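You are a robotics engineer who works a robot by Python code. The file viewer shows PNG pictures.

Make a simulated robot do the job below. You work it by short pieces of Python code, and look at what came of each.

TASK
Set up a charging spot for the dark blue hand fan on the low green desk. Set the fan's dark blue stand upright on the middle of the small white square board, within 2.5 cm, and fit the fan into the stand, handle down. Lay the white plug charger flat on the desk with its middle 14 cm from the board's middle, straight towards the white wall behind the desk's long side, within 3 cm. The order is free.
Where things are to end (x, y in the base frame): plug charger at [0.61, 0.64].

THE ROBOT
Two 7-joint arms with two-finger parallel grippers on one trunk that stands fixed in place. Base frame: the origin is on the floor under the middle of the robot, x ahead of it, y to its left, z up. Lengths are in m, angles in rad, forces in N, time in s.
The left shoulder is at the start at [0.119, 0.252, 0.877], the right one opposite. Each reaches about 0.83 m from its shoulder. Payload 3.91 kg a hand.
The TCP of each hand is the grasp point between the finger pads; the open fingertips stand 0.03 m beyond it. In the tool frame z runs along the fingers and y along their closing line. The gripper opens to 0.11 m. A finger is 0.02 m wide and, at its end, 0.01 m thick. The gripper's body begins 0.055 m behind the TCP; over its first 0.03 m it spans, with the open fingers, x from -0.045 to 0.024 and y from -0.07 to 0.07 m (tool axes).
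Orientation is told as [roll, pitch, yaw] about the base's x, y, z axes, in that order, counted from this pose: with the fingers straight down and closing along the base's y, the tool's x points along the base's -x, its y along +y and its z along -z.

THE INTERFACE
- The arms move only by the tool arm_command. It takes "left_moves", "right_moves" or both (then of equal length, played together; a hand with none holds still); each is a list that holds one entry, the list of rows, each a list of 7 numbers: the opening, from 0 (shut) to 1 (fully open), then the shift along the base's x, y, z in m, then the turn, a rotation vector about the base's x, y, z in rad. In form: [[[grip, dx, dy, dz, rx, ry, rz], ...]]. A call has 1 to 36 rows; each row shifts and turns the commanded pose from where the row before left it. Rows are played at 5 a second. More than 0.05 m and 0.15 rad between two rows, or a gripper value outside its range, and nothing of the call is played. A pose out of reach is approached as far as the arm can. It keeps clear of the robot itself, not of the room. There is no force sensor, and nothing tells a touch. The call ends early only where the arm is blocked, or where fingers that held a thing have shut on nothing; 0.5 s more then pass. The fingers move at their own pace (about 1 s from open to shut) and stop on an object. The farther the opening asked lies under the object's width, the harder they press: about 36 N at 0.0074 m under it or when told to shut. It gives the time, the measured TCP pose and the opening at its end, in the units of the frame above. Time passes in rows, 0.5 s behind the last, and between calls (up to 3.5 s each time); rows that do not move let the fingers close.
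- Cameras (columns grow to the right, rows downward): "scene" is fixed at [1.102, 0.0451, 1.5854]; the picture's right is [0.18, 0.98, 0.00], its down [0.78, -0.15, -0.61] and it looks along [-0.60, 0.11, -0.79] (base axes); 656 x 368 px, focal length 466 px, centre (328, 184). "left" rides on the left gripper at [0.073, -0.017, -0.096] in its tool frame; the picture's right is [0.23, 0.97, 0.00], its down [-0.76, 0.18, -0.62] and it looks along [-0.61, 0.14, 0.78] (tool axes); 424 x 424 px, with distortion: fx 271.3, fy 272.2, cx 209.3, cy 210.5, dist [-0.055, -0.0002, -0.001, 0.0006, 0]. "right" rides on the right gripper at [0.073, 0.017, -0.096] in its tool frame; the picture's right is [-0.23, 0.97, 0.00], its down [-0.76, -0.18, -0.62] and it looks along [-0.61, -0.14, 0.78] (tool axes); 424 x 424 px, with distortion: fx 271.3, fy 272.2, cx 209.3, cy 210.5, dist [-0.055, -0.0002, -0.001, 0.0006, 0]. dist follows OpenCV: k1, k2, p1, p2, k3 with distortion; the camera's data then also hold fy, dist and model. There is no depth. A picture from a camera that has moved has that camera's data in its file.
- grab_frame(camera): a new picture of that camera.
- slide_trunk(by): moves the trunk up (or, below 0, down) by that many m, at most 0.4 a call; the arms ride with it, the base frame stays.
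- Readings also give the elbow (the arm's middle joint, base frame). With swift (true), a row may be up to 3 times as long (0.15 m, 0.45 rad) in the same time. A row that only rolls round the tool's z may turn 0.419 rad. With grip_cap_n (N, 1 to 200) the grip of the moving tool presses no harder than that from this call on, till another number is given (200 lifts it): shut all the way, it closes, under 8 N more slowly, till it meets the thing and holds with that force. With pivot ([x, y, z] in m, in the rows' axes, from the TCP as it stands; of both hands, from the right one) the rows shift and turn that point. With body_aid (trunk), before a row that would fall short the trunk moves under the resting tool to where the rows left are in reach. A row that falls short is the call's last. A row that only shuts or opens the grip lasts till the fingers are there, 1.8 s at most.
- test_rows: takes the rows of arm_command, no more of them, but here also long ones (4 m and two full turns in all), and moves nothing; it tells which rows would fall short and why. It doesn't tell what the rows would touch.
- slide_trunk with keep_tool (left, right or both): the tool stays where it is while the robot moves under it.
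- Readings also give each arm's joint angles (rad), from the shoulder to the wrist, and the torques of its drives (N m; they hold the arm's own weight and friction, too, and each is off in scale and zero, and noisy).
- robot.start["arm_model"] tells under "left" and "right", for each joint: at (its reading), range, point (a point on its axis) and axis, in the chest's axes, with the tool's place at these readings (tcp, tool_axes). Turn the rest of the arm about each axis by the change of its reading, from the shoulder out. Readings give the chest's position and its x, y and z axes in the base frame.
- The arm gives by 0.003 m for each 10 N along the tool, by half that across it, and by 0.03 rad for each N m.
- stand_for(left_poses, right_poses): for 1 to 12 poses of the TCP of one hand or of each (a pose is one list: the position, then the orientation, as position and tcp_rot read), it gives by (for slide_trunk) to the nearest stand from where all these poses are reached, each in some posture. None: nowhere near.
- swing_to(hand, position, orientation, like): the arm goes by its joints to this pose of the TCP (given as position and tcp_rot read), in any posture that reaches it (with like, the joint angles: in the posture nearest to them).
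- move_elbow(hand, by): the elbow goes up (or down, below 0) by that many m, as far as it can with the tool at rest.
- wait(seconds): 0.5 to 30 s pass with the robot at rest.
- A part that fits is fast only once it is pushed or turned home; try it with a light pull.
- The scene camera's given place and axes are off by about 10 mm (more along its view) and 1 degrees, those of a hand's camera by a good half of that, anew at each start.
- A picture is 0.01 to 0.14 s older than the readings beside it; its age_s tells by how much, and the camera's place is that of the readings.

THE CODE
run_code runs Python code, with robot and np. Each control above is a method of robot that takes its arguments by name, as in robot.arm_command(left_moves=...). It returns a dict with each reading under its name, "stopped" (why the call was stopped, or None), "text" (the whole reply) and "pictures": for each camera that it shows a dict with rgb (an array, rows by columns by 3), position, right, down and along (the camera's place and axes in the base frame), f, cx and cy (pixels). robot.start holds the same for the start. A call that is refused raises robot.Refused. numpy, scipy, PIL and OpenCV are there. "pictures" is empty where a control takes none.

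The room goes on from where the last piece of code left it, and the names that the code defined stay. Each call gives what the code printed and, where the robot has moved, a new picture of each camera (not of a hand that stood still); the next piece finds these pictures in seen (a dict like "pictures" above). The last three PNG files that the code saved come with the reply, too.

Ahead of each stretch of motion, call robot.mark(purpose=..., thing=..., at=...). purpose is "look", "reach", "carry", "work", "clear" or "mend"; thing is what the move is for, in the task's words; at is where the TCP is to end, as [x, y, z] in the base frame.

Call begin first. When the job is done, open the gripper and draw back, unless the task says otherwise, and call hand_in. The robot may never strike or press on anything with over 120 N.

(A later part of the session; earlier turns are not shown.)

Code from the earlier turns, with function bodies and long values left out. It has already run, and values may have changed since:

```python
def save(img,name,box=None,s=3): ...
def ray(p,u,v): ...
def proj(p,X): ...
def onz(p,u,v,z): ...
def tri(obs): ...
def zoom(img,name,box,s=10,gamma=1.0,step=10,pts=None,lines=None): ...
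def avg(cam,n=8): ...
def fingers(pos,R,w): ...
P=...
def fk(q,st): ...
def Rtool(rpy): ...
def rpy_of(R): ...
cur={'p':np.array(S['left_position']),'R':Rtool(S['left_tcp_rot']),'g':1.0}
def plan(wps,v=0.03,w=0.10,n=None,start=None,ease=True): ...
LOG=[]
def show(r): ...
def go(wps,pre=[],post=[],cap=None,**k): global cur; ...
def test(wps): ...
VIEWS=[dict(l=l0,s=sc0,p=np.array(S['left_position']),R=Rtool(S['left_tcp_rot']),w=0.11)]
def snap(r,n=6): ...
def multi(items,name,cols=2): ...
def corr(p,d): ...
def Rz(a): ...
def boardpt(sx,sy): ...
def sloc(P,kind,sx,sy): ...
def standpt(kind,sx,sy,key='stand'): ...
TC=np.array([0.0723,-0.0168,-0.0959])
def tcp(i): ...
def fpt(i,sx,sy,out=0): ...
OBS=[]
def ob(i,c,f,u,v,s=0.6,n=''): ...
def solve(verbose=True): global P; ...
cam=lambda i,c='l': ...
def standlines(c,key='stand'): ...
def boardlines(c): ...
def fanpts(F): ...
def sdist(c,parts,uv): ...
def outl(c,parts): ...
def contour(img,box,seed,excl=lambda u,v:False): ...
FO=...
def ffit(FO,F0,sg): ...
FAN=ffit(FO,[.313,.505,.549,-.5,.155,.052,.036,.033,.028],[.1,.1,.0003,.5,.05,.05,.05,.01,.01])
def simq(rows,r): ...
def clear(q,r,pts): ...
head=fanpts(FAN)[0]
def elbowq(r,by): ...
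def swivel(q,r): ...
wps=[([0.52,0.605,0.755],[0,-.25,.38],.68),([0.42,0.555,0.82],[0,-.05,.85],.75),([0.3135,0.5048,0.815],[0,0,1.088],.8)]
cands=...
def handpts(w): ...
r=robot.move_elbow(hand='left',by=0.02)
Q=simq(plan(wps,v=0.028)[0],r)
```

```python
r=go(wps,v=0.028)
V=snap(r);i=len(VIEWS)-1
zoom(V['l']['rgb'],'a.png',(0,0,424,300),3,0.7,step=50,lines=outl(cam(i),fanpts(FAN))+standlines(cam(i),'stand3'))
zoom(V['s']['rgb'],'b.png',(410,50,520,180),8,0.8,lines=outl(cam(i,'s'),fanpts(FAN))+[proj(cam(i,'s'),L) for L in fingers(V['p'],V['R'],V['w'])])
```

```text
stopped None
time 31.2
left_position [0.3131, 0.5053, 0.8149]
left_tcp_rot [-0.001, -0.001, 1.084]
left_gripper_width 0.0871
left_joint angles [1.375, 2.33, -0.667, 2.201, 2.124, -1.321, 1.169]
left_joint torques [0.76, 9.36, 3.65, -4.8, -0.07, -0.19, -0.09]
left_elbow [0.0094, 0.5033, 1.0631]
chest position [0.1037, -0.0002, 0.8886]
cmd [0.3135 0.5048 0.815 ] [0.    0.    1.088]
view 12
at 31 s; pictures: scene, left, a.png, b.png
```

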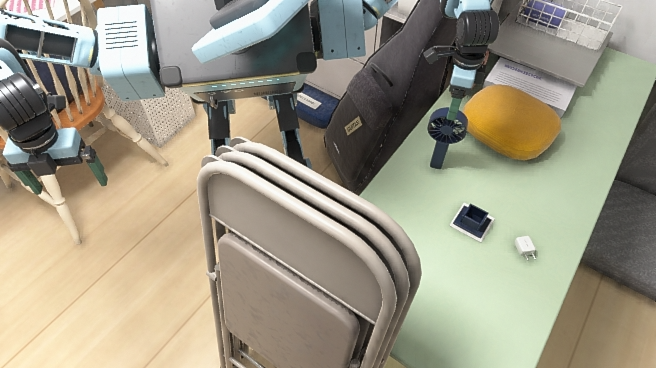

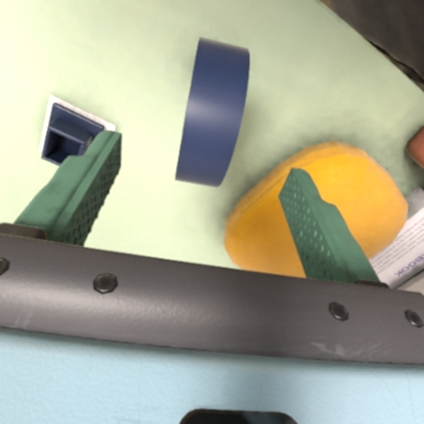

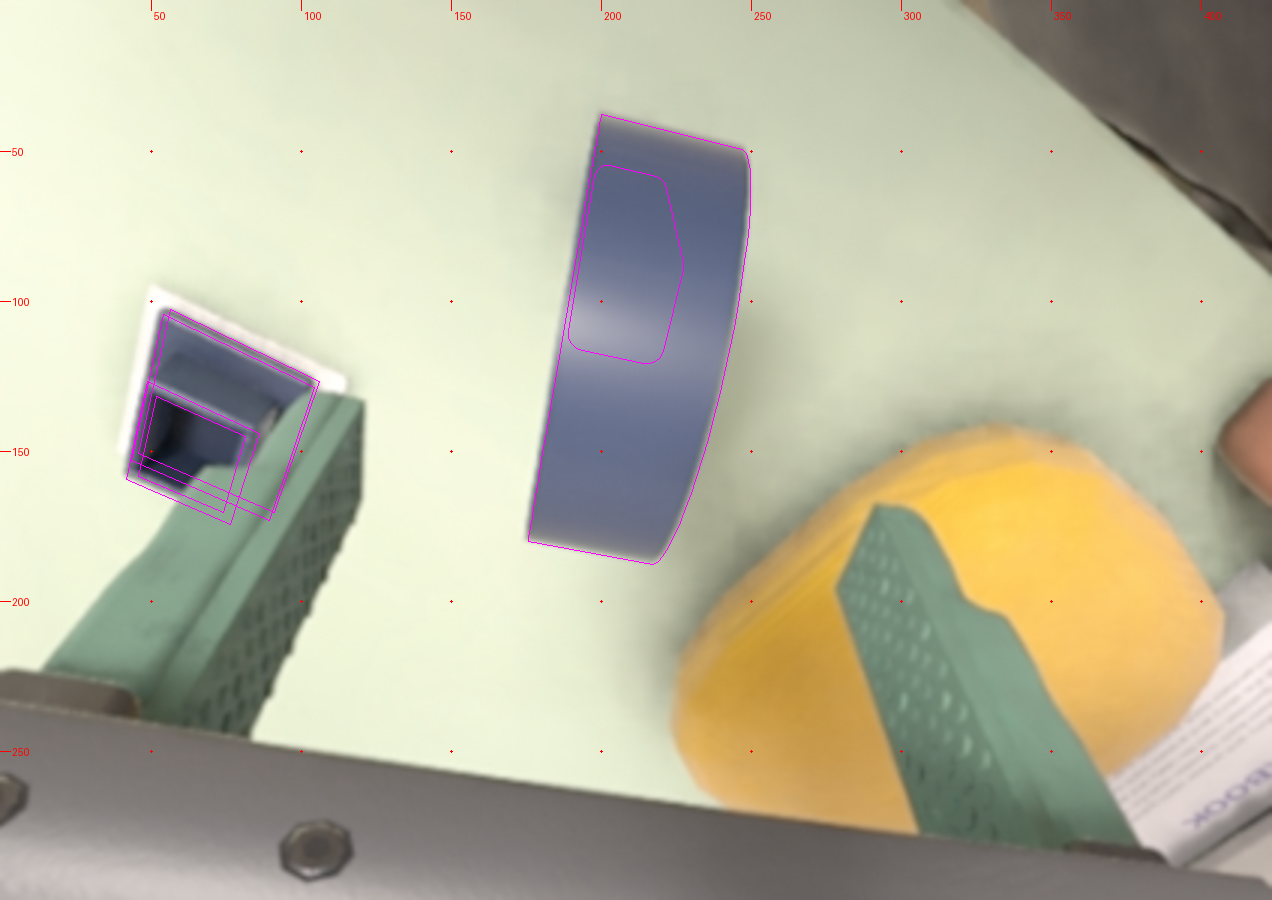

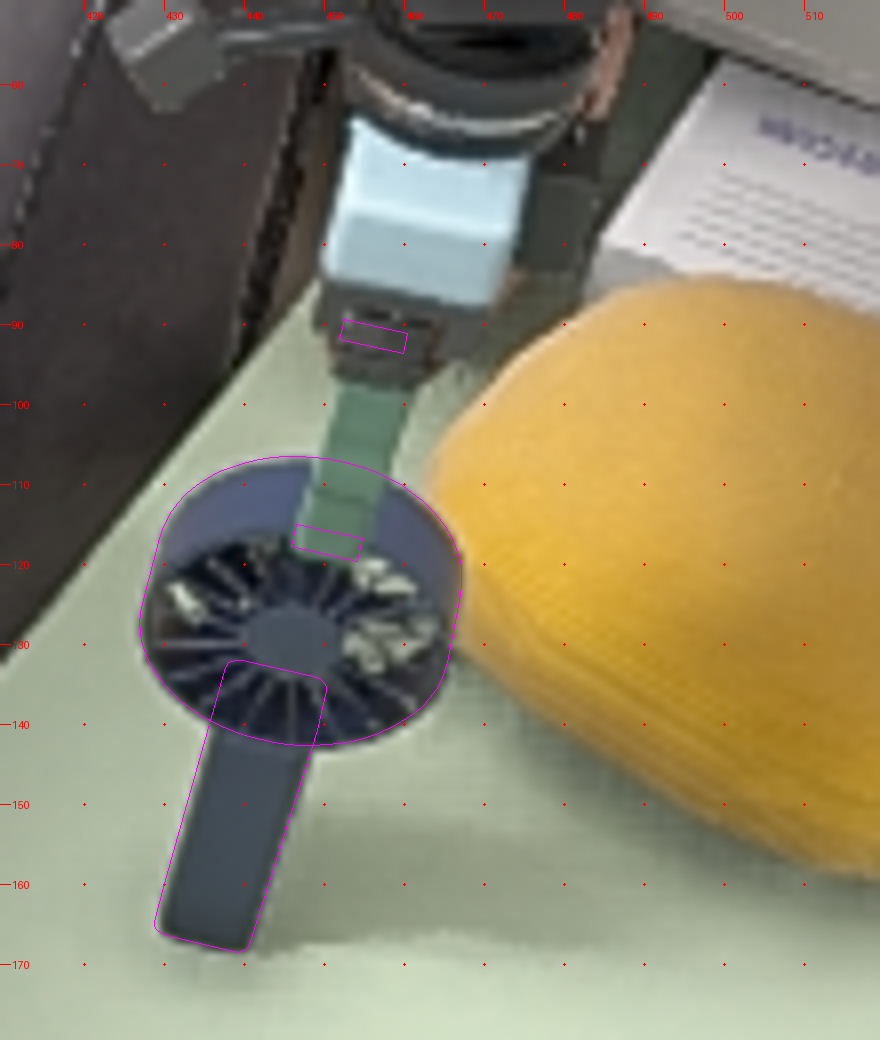

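```python
ob(12,'l',boardpt(1,-1),50,94.5,1,'b');ob(12,'l',boardpt(-1,-1),115,125.7,1,'b') if False else None
OBS.pop()
print(boardlines(cam(12)))
FO.append((12,'l',contour(VIEWS[12]['l']['rgb'],(165,25,262,198),(215,100))))
FAN=ffit(FO,[.313,.505,.549,-.5,.155,.052,.036,.033,.028],[.1,.1,.0003,.5,.05,.05,.05,.01,.01]);print(FAN)
yf=float(FAN[3]+np.pi/2)
r=go([([FAN[0],FAN[1],0.775],[0,0,yf],0.8),([FAN[0],FAN[1],0.731],[0,0,yf],0.55)],v=0.02)
V=snap(r);i=len(VIEWS)-1
zoom(V['l']['rgb'],'a.png',(0,0,424,300),3,0.7,step=50,lines=outl(cam(i),fanpts(FAN)))
zoom(V['s']['rgb'],'b.png',(410,70,520,180),8,0.8,lines=outl(cam(i,'s'),fanpts(FAN)))
```

```text
[array([[117.3828, 127.7009],
       [ 99.2249, 177.162 ],
       [ 39.5944, 151.5648],
       [ 50.784 ,  95.4988],
       [117.3828, 127.7009]])]
rms 1.1380906129179846
[ 0.314   0.5049  0.5522 -0.4823  0.1575  0.0494  0.032   0.0346  0.028 ]
stopped None
time 32.9
left_position [0.3143, 0.5049, 0.7303]
left_tcp_rot [-0.001, 0.004, 1.086]
left_gripper_width 0.0606
left_joint angles [1.307, 2.244, -0.841, 2.276, 1.934, -1.112, 1.257]
left_joint torques [1.6, 9.58, 3.66, -3.79, -0.19, -0.02, 0.01]
left_elbow [0.0313, 0.5274, 1.048]
chest position [0.1032, -0.0006, 0.8899]
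cmd [0.314  0.5049 0.731 ] [0.     0.     1.0885]
view 13
at 33 s; pictures: scene, left, a.png, b.png
```

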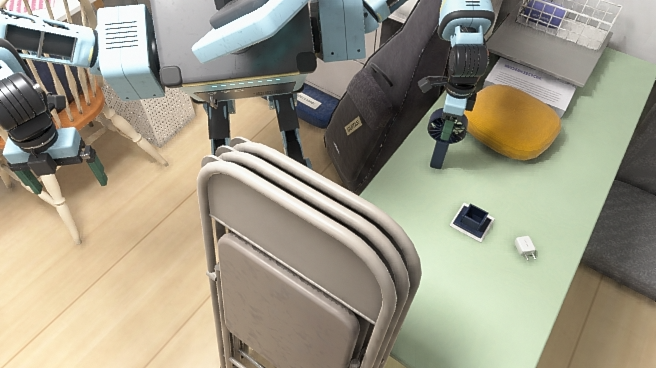

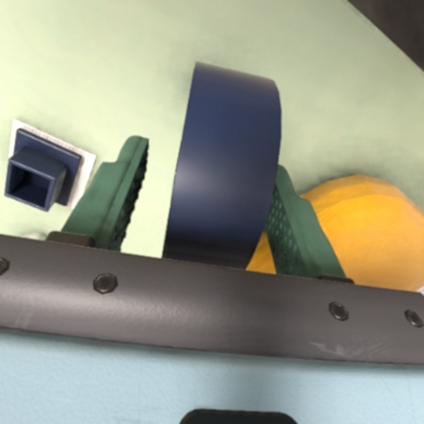

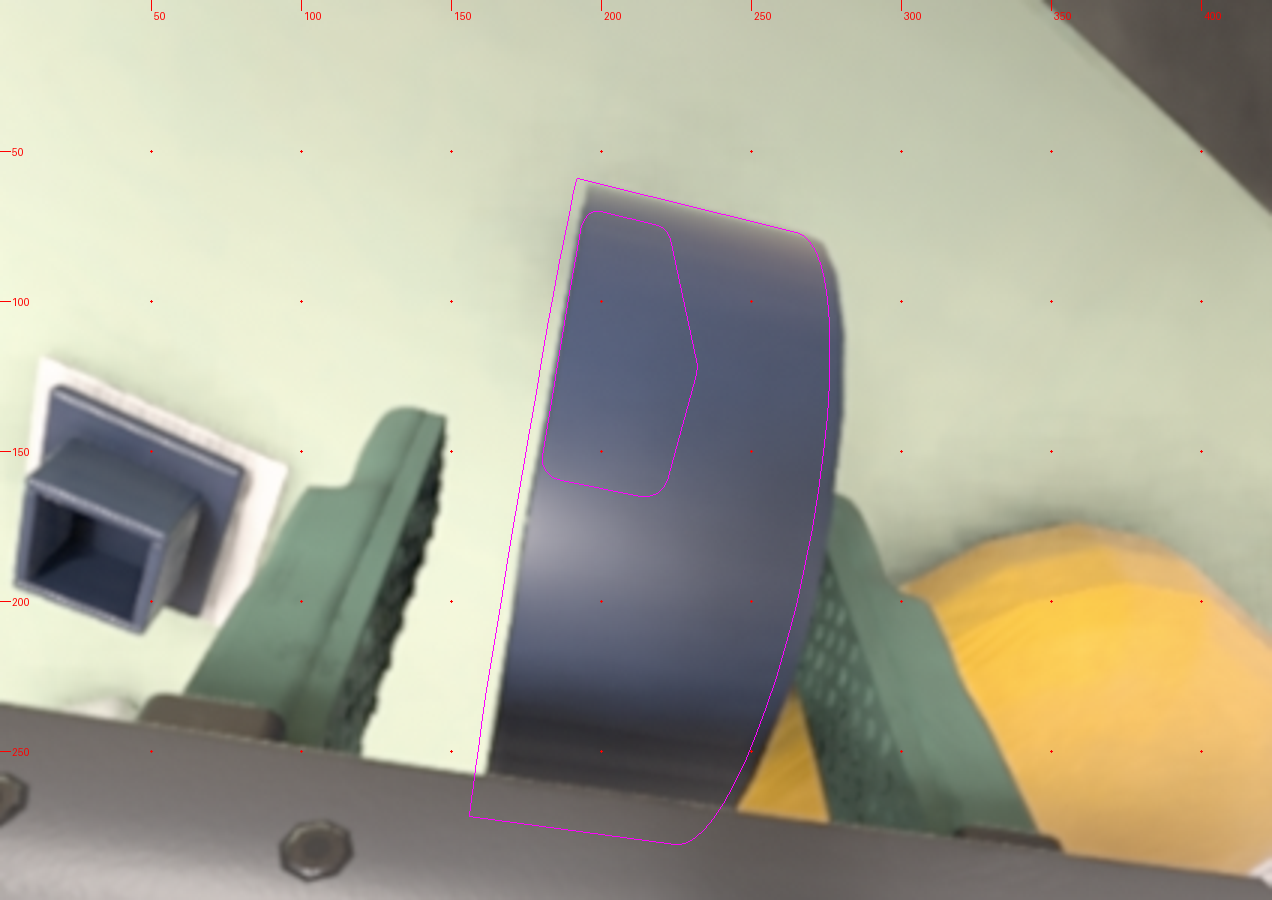

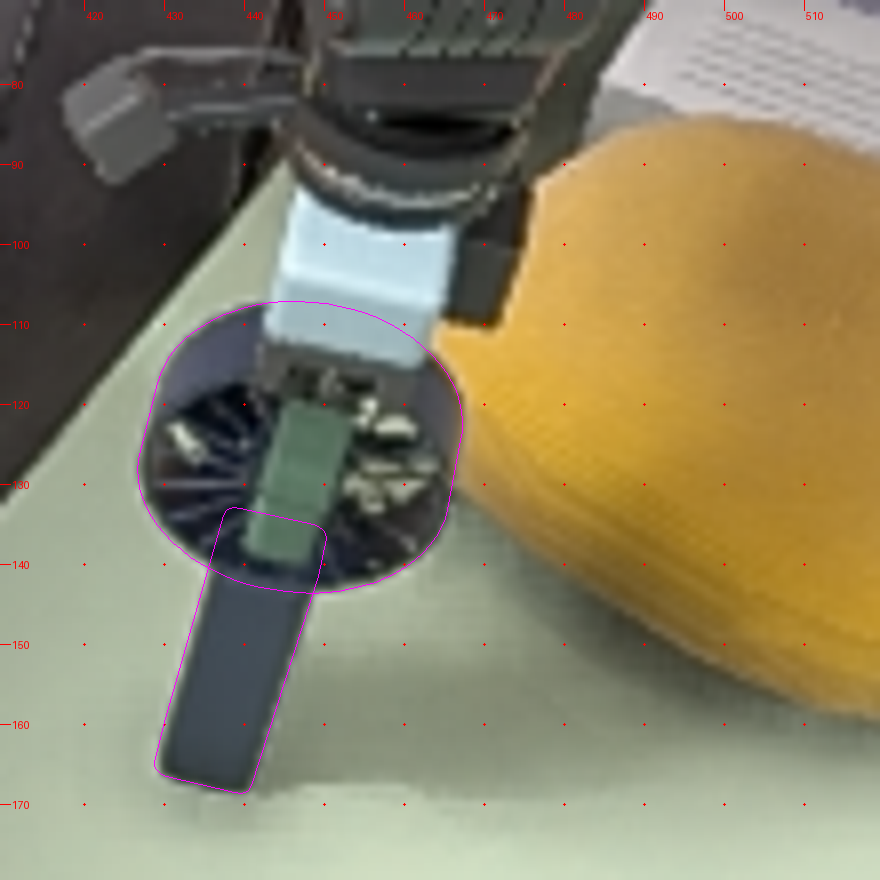

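```python
r=robot.arm_command(left_moves=[[[0,0,0,0,0,0,0]]],grip_cap_n=25);cur['g']=0;LOG.append(r);show(r)
V=snap(r);i=len(VIEWS)-1
zoom(V['l']['rgb'],'a.png',(0,0,424,300),3,0.7,step=50,lines=outl(cam(i),fanpts(FAN))+standlines(cam(i),'stand3'))
zoom(V['s']['rgb'],'b.png',(410,70,520,180),8,0.8,lines=outl(cam(i,'s'),fanpts(FAN)))
zoom(V['l']['rgb'],'c.png',(0,110,110,220),9,0.8)
```

```text
stopped None
time 34.3
left_position [0.3143, 0.505, 0.7304]
left_tcp_rot [0.0, 0.003, 1.088]
left_gripper_width 0.0318
left_joint angles [1.307, 2.244, -0.841, 2.276, 1.934, -1.112, 1.257]
left_joint torques [1.2, 9.5, 3.86, -3.6, -0.14, 0.11, -0.04]
left_elbow [0.0313, 0.5274, 1.048]
chest position [0.1031, -0.0006, 0.8899]
view 14
at 34 s; pictures: scene, left, a.png, b.png, c.png
```

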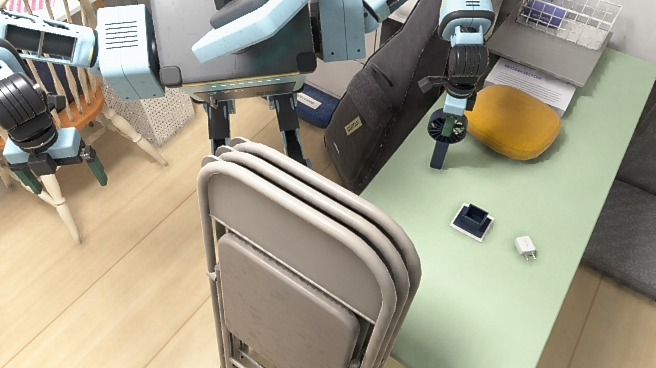

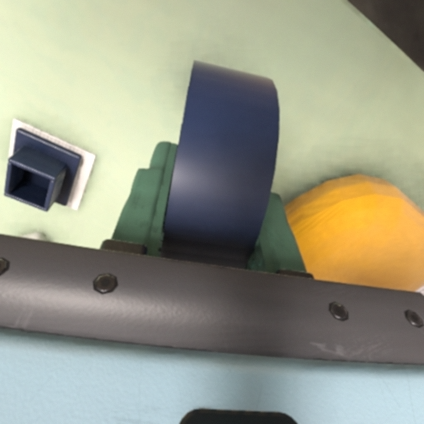

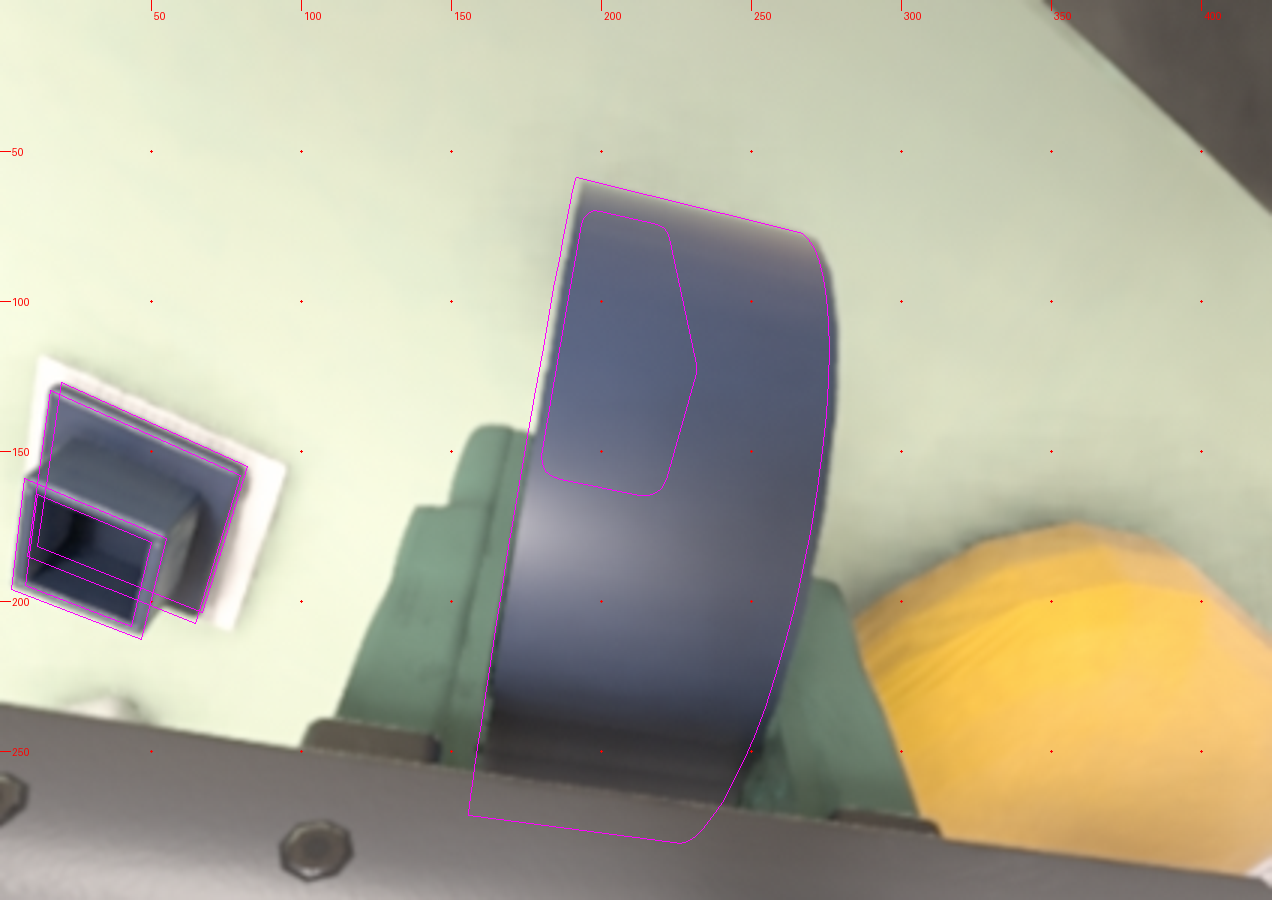

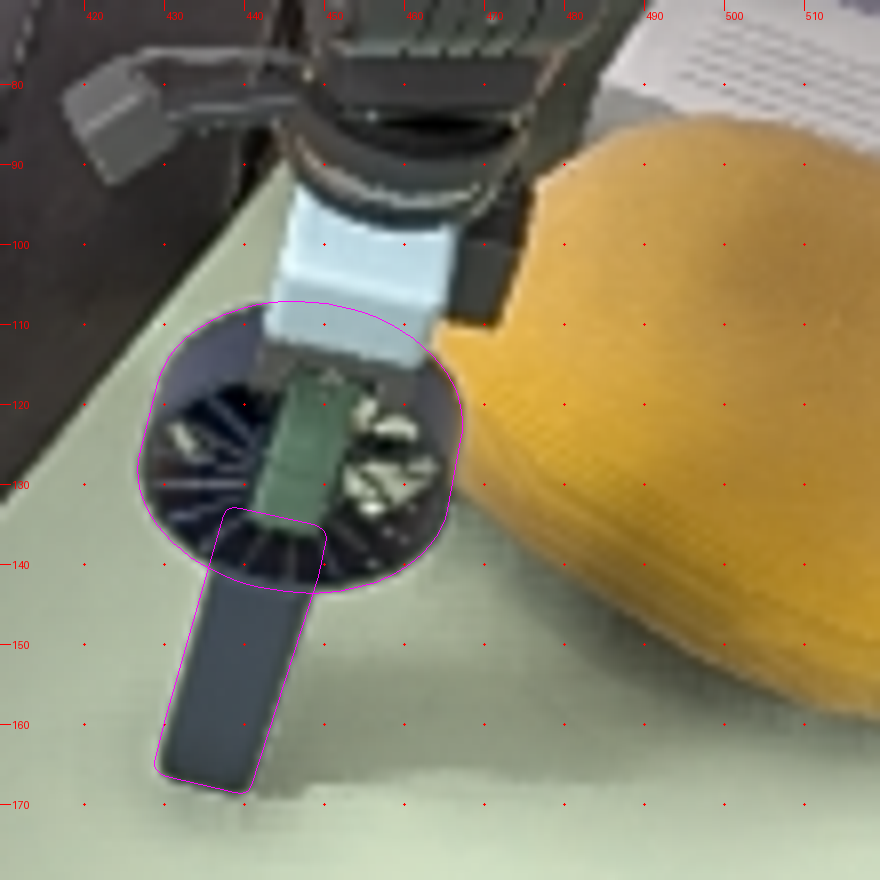

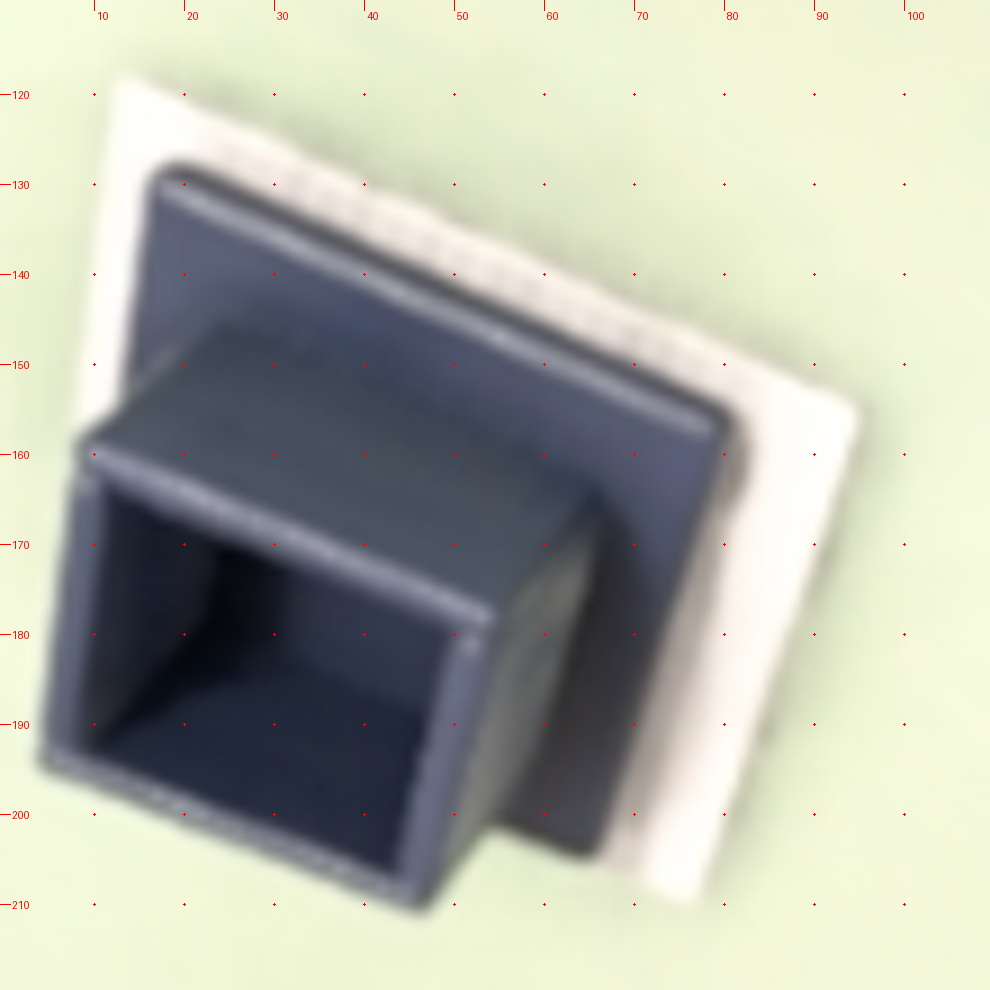

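```python
st=P['stand3'];yi=float(st[3]+np.pi/2);print(st,yi)
wps=[([0.319,0.506,0.765],[0,0,yf-.01],0),([0.40,0.519,0.803],[0,0,0.95],0),([0.50,0.5345,0.80],[0,0,yi+.02],0),([st[0],st[1],0.783],[0,0,yi],0)]
Q=simq(plan(wps,v=0.022)[0],r);print([float(swivel(q,r)) for q in Q[::3]],Q[-1])
robot.mark(purpose='carry',thing="dark blue hand fan",at=[float(st[0]),float(st[1]),0.741])
r=go(wps,v=0.022)
V=snap(r,10);i=len(VIEWS)-1
p14,R14=tcp(14)
def held(i):
    p,R=tcp(i);return [(q-p14)@R14@R.T+p for q in fanpts(FAN)]
zoom(V['l']['rgb'],'a.png',(140,10,300,170),7,0.7,step=20,lines=outl(cam(i),held(i))+standlines(cam(i),'stand3'))
multi([(V['s']['rgb'],(445,165,515,245),9,0.55),(V['s']['rgb'],(445,165,515,245),9,0.55,dict(lines=outl(cam(i,'s'),held(i))+standlines(cam(i,'s'),'stand3')[2:]))],'b.png')
print((held(i)[1][:20].mean(0)-st[:3])@Rz(st[3]))
```

```text
[ 0.5172  0.5372  0.5518 -0.7908] 0.7800453462478504
[58.4, 62.1, 67.0, 66.4, 60.3] [ 0.3435  2.1137  0.1814  1.5449  2.0931 -1.3454  0.8516]
stopped None
time 37.6
left_position [0.5174, 0.538, 0.7838]
left_tcp_rot [0.0, 0.002, 0.777]
left_gripper_width 0.0318
left_joint angles [0.344, 2.108, 0.19, 1.546, 2.084, -1.353, 0.853]
left_joint torques [13.45, 11.98, 4.77, -4.98, -0.15, -0.16, -0.01]
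left_elbow [0.2119, 0.532, 1.027]
chest position [0.1032, -0.0005, 0.8899]
cmd [0.5172 0.5372 0.783 ] [0.   0.   0.78]
view 15
[0.0008 0.0009 0.0558]
at 38 s; pictures: scene, left, a.png, b.png
```

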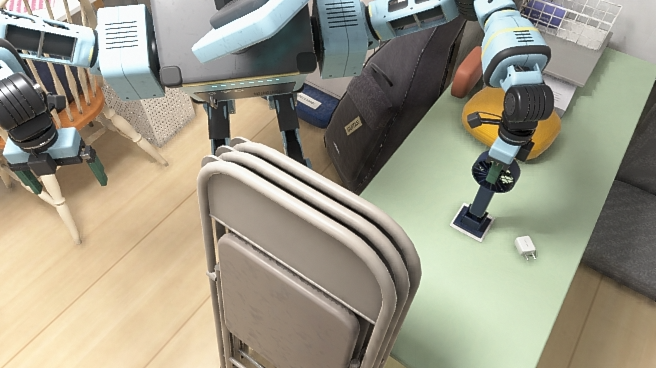

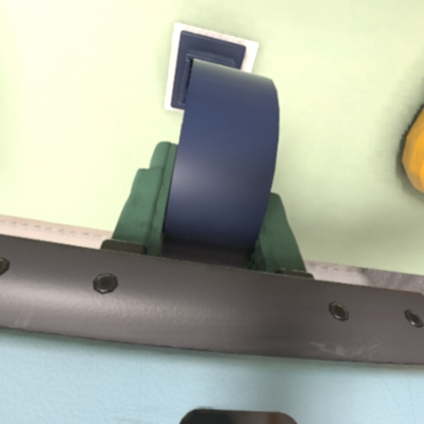

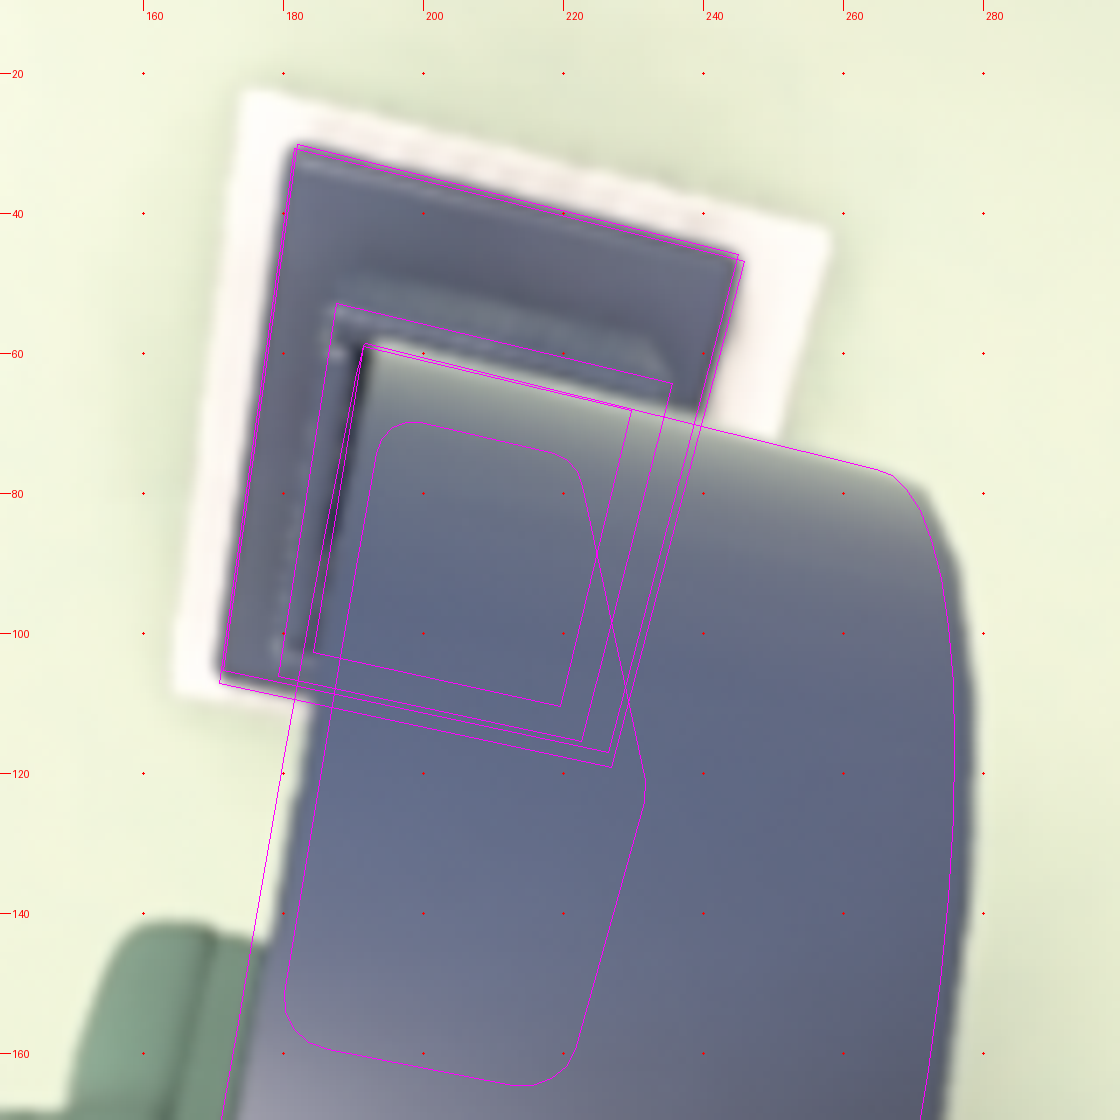

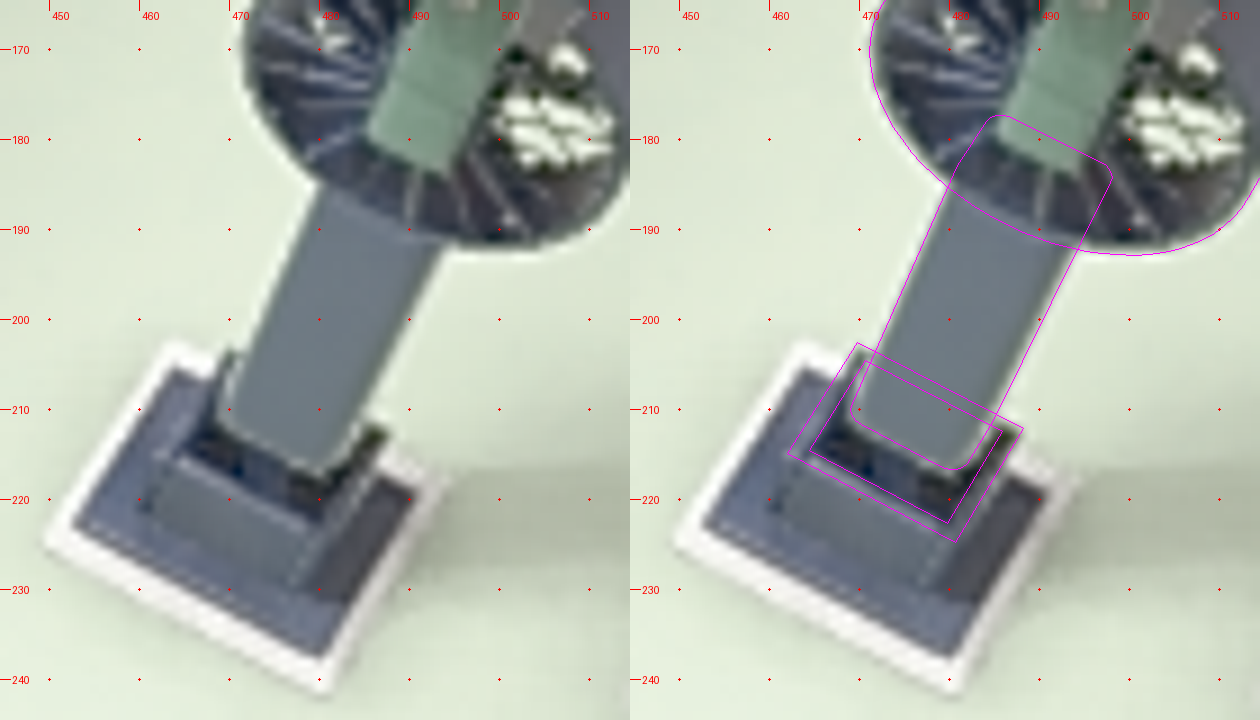

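```python
robot.mark(purpose='work',thing="dark blue hand fan into its stand",at=[float(st[0]),float(st[1]),0.739])
r=go([([st[0],st[1],0.763],[0,0,yi],0)],v=0.007)
V=snap(r,8);i=len(VIEWS)-1
def insview(i):
    V=VIEWS[i]
    zoom(V['l']['rgb'],'a.png',(140,10,300,170),6,0.7,step=20,lines=outl(cam(i),held(i))+standlines(cam(i),'stand3'))
    multi([(V['s']['rgb'],(445,165,515,245),9,0.55),(V['s']['rgb'],(445,165,515,245),9,0.55,dict(lines=outl(cam(i,'s'),held(i))+standlines(cam(i,'s'),'stand3')[1:]))],'b.png')
insview(i)
```

```text
stopped None
time 38.8
left_position [0.5176, 0.5388, 0.7626]
left_tcp_rot [0.0, 0.002, 0.777]
left_gripper_width 0.0318
left_joint angles [0.314, 2.091, 0.183, 1.566, 2.061, -1.309, 0.866]
left_joint torques [13.89, 11.29, 4.66, -4.22, -0.19, -0.05, 0.03]
left_elbow [0.2174, 0.5392, 1.0194]
chest position [0.1032, -0.0005, 0.8899]
cmd [0.5172 0.5372 0.763 ] [0.   0.   0.78]
view 16
at 39 s; pictures: scene, left, a.png, b.png
```

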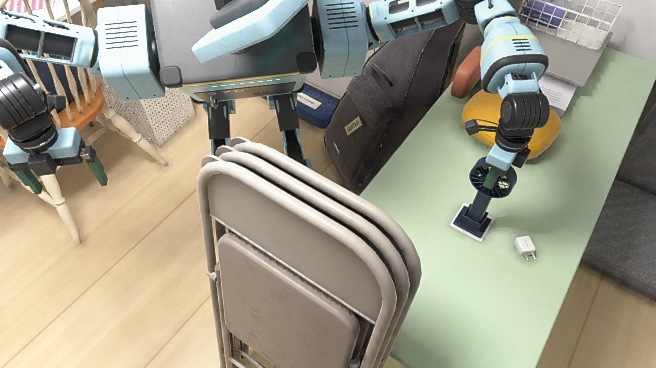

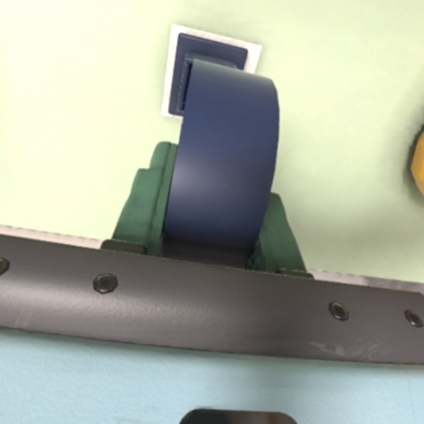

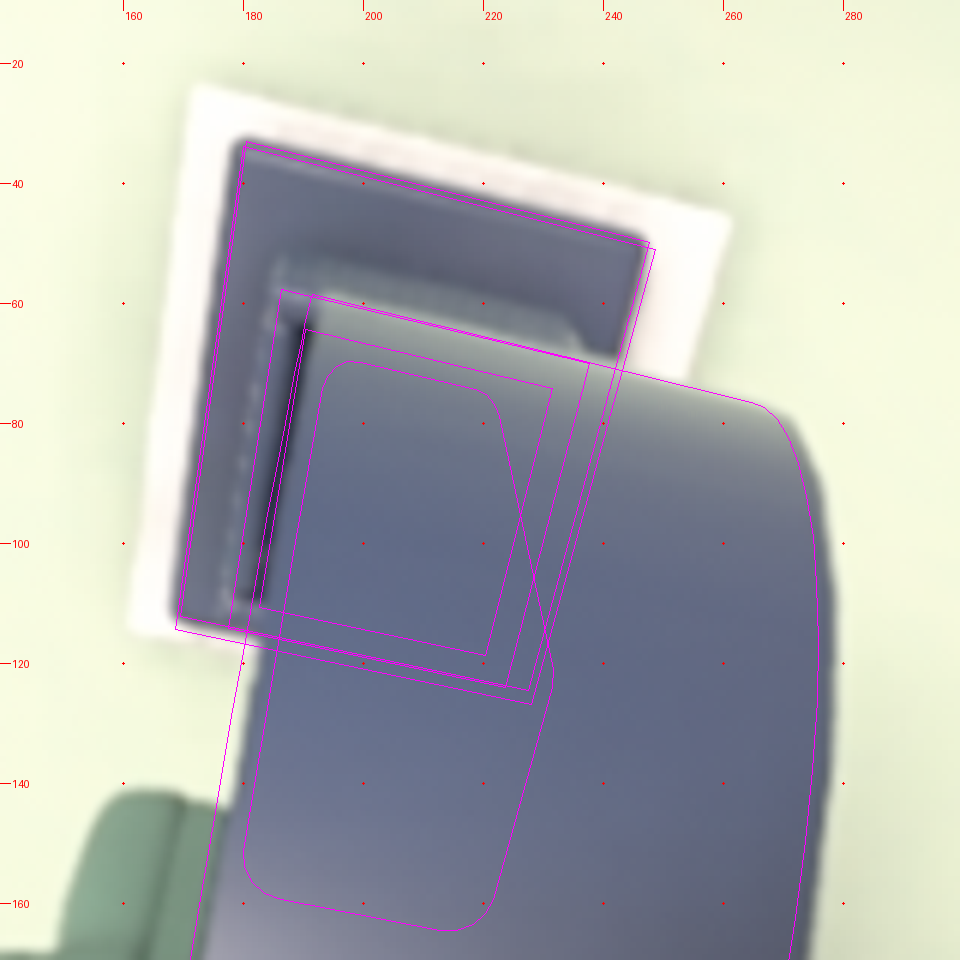

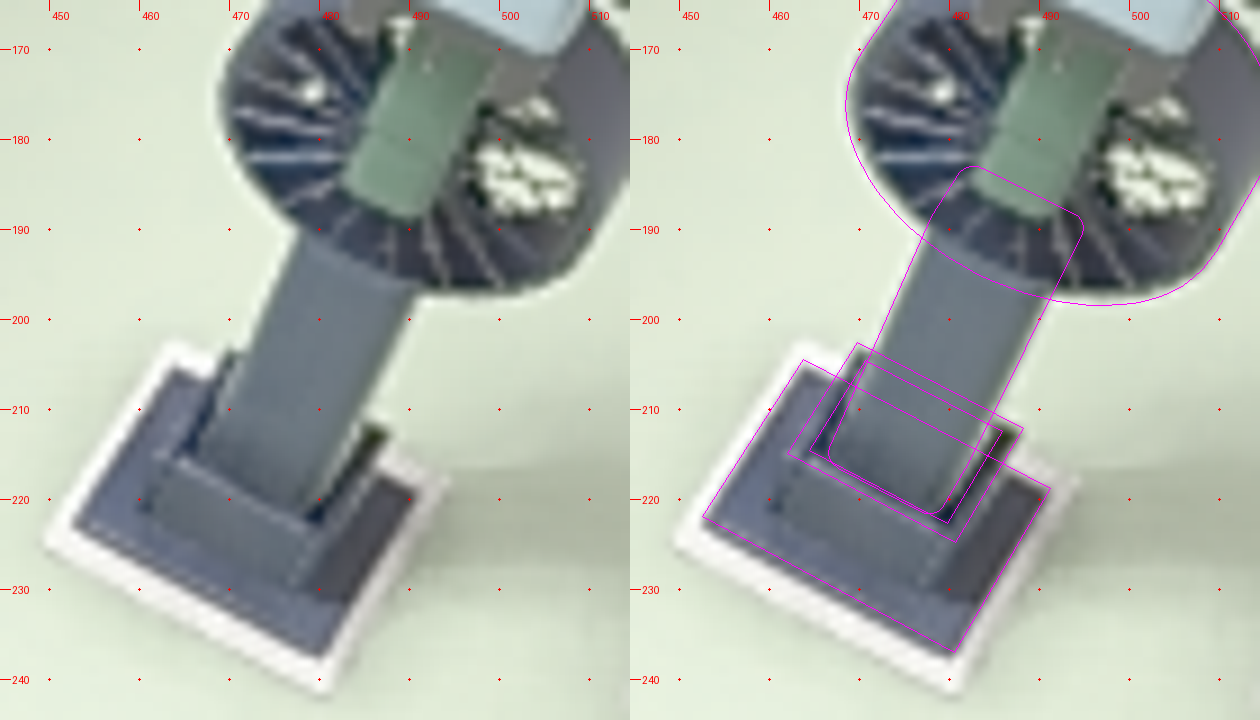

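```python
r=go([([st[0],st[1]-0.0008,0.736],[0,0,yi],0)],v=0.007)
V=snap(r,8);i=len(VIEWS)-1;insview(i)
def force(r,r0):
    q=np.array(r['left_joint angles'],float);_,p0,R0_=fk(q,r);J=np.zeros((3,7));o=np.array([0,0,.18])
    for j in range(7):
        dq=q.copy();dq[j]+=1e-4;_,p1,R1=fk(dq,r);J[:,j]=(p1+R1@o-p0-R0_@o)/1e-4
    return np.linalg.lstsq(J.T,np.array(r['left_joint torques'])-np.array(r0['left_joint torques']),rcond=None)[0]
print(force(r,LOG[-2]),tcp(i)[0])
```

```text
stopped None
time 40.3
left_position [0.5184, 0.5379, 0.7414]
left_tcp_rot [0.003, 0.001, 0.776]
left_gripper_width 0.0318
left_joint angles [0.272, 2.08, 0.185, 1.576, 2.042, -1.267, 0.874]
left_joint torques [7.35, 8.63, 2.46, -1.91, -0.09, 0.51, 0.08]
left_elbow [0.221, 0.5413, 1.0114]
chest position [0.1028, -0.0002, 0.8902]
cmd [0.5172 0.5364 0.736 ] [0.   0.   0.78]
view 17
[  1.9214  -1.5384 -14.7986] [0.5175 0.5367 0.7426]
at 40 s; pictures: scene, left, a.png, b.png
```

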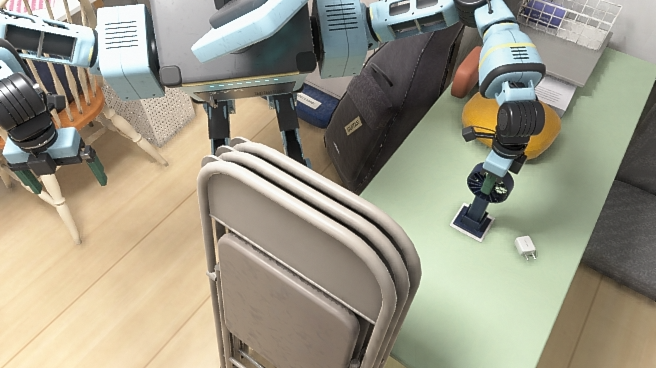

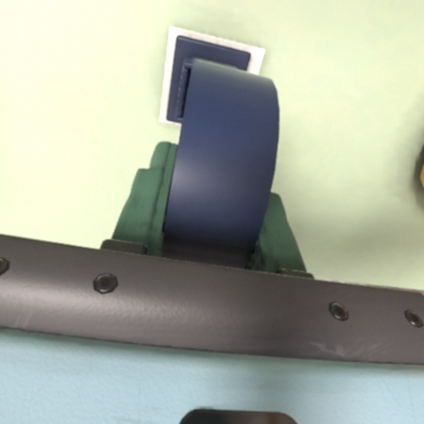

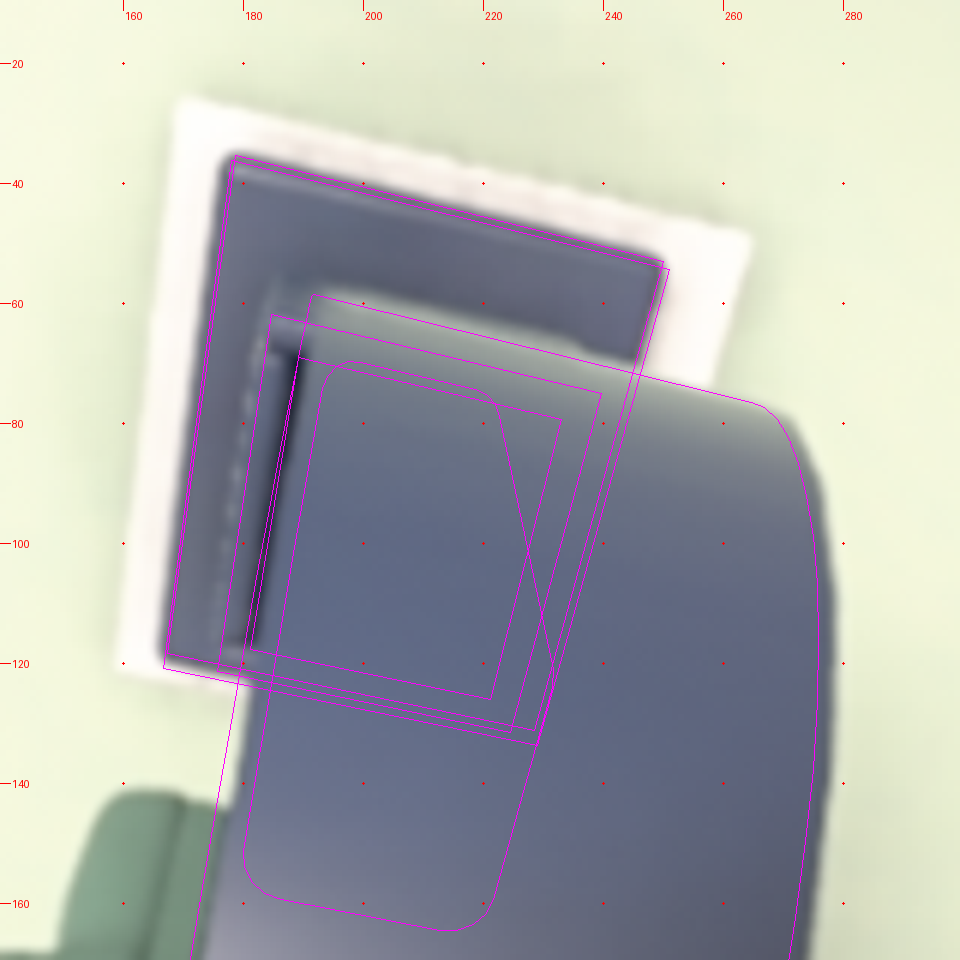

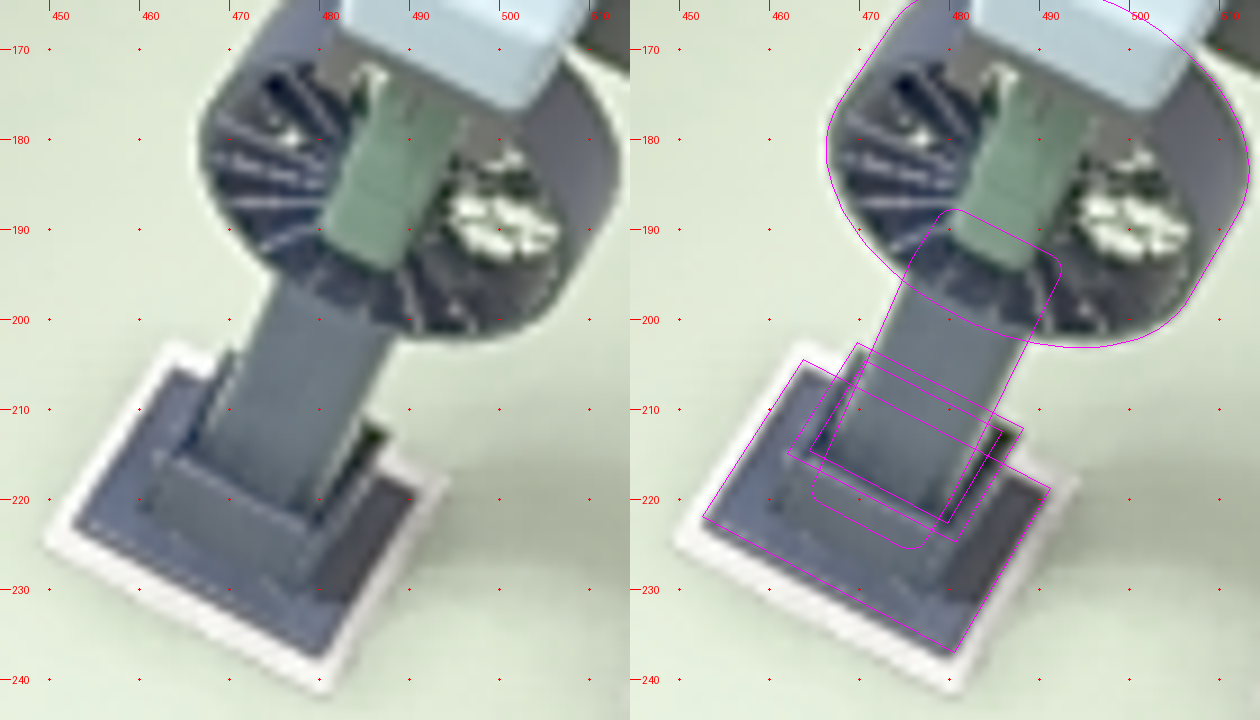

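```python
robot.mark(purpose='work',thing="dark blue hand fan: light pull to check the fit",at=[float(st[0]),float(st[1]),0.752])
r=go([([st[0],st[1]-0.0008,0.752],[0,0,yi],0)],v=0.007)
V=snap(r,8);i=len(VIEWS)-1
print(force(r,LOG[-3]),tcp(i)[0])
multi([(VIEWS[j]['l']['rgb'],(150,15,275,135),5,0.7) for j in(17,i)]+[(VIEWS[j]['s']['rgb'],(442,185,504,245),10,0.6) for j in(17,i)],'a.png')
```

```text
stopped None
time 41.6
left_position [0.5174, 0.537, 0.7528]
left_tcp_rot [0.001, 0.001, 0.776]
left_gripper_width 0.0318
left_joint angles [0.298, 2.08, 0.183, 1.574, 2.047, -1.292, 0.873]
left_joint torques [13.95, 11.5, 4.53, -5.1, -0.06, -0.03, -0.08]
left_elbow [0.2201, 0.5389, 1.0137]
chest position [0.1045, -0.0, 0.89]
cmd [0.5172 0.5364 0.752 ] [0.   0.   0.78]
view 18
[0.2755 0.9895 0.2365] [0.5162 0.5371 0.7535]
at 42 s; pictures: scene, left, a.png
```

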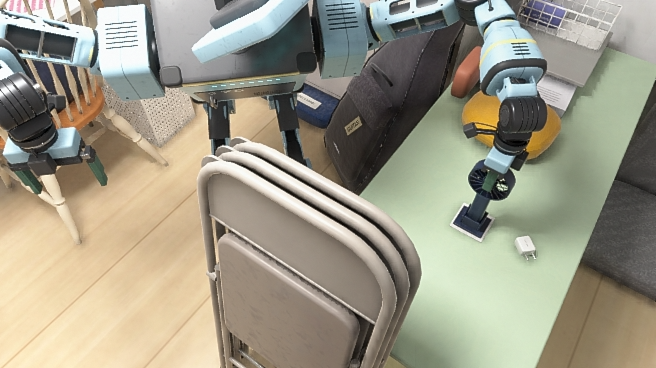

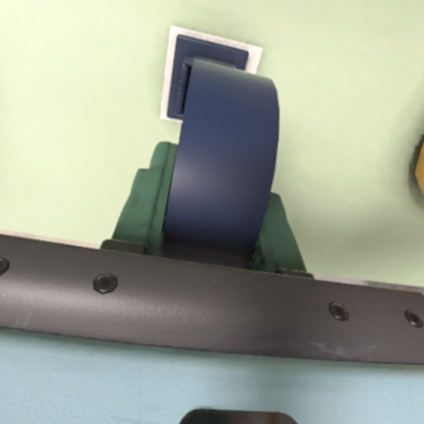

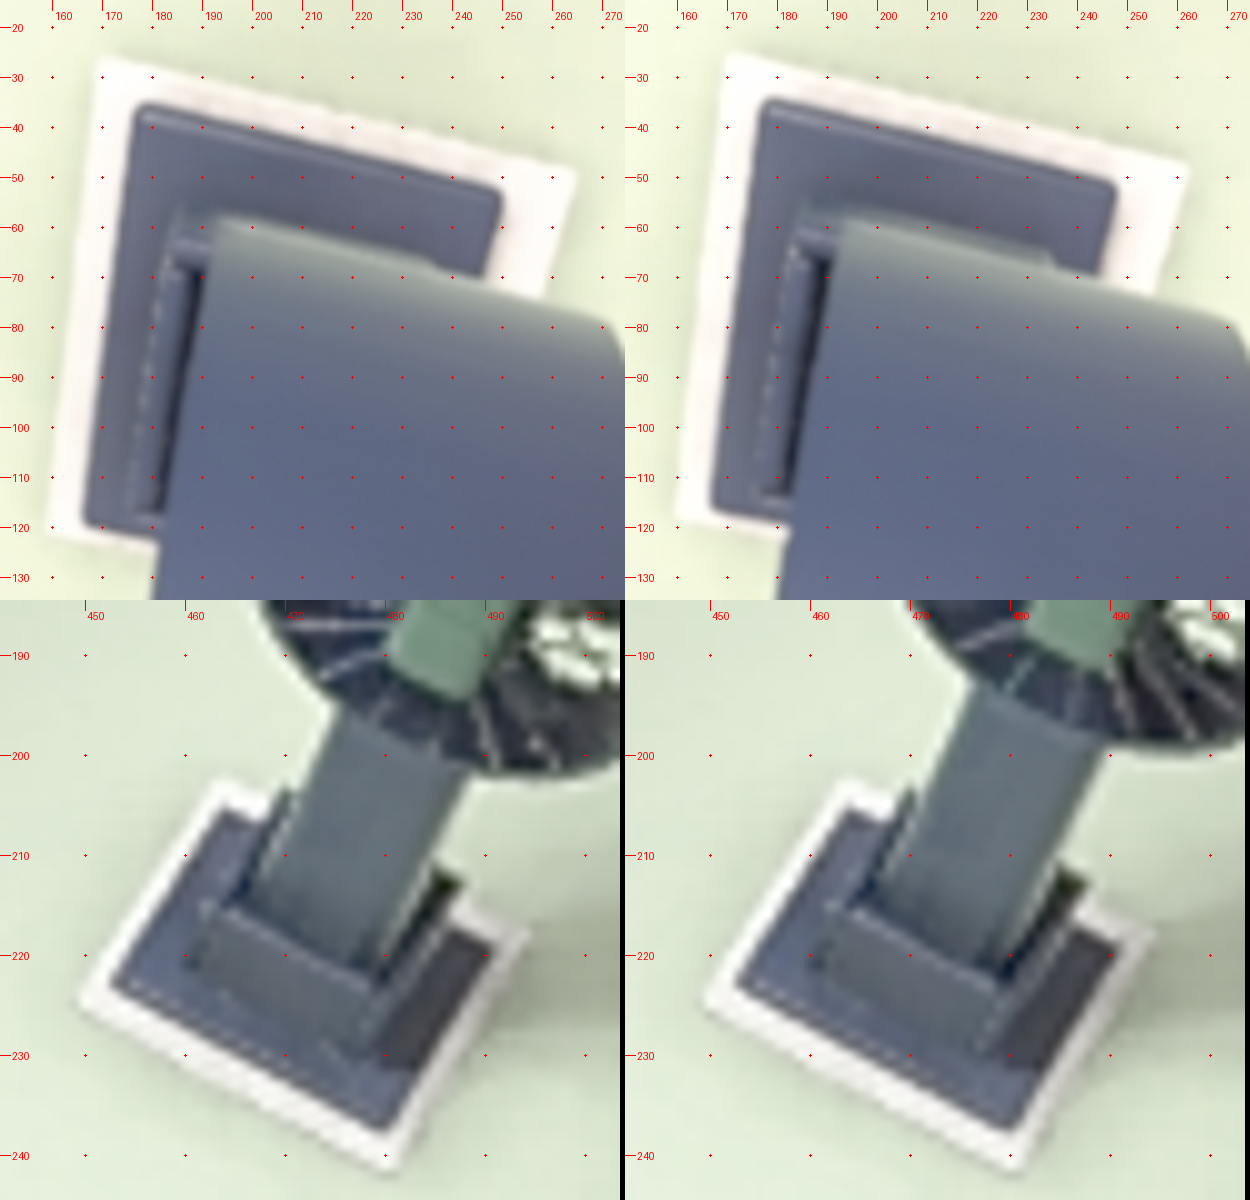

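```python
print([ (j,tcp(j)[0][2].round(4),VIEWS[j]['p'][2]) for j in(4,6,13,14,17)])
robot.mark(purpose='work',thing="dark blue hand fan into its stand",at=[float(st[0]),float(st[1]),0.741])
xy=[st[0]+0.0002,st[1]-0.0008]
r=go([([*xy,0.784],[0,0,yi],0)],v=0.014,cap=36)
print(tcp(len(VIEWS)-1)[0])
if r['stopped'] is None:
    V=snap(r,6);insview(len(VIEWS)-1)
```

```text
[(4, np.float64(0.5966), np.float64(0.5966)), (6, np.float64(0.6007), np.float64(0.6016)), (13, np.float64(0.7309), np.float64(0.7303)), (14, np.float64(0.731), np.float64(0.7304)), (17, np.float64(0.7426), np.float64(0.7414))]
stopped None
time 42.9
left_position [0.5181, 0.5387, 0.7834]
left_tcp_rot [0.001, 0.001, 0.776]
left_gripper_width 0.0317
left_joint angles [0.34, 2.103, 0.202, 1.545, 2.077, -1.361, 0.857]
left_joint torques [13.7, 11.64, 4.99, -5.05, -0.11, -0.13, 0.02]
left_elbow [0.2149, 0.5359, 1.0252]
chest position [0.1046, -0.0, 0.89]
cmd [0.5174 0.5364 0.784 ] [0.   0.   0.78]
[0.5162 0.5371 0.7535]
view 19
at 43 s; pictures: scene, left, a.png, b.png
```

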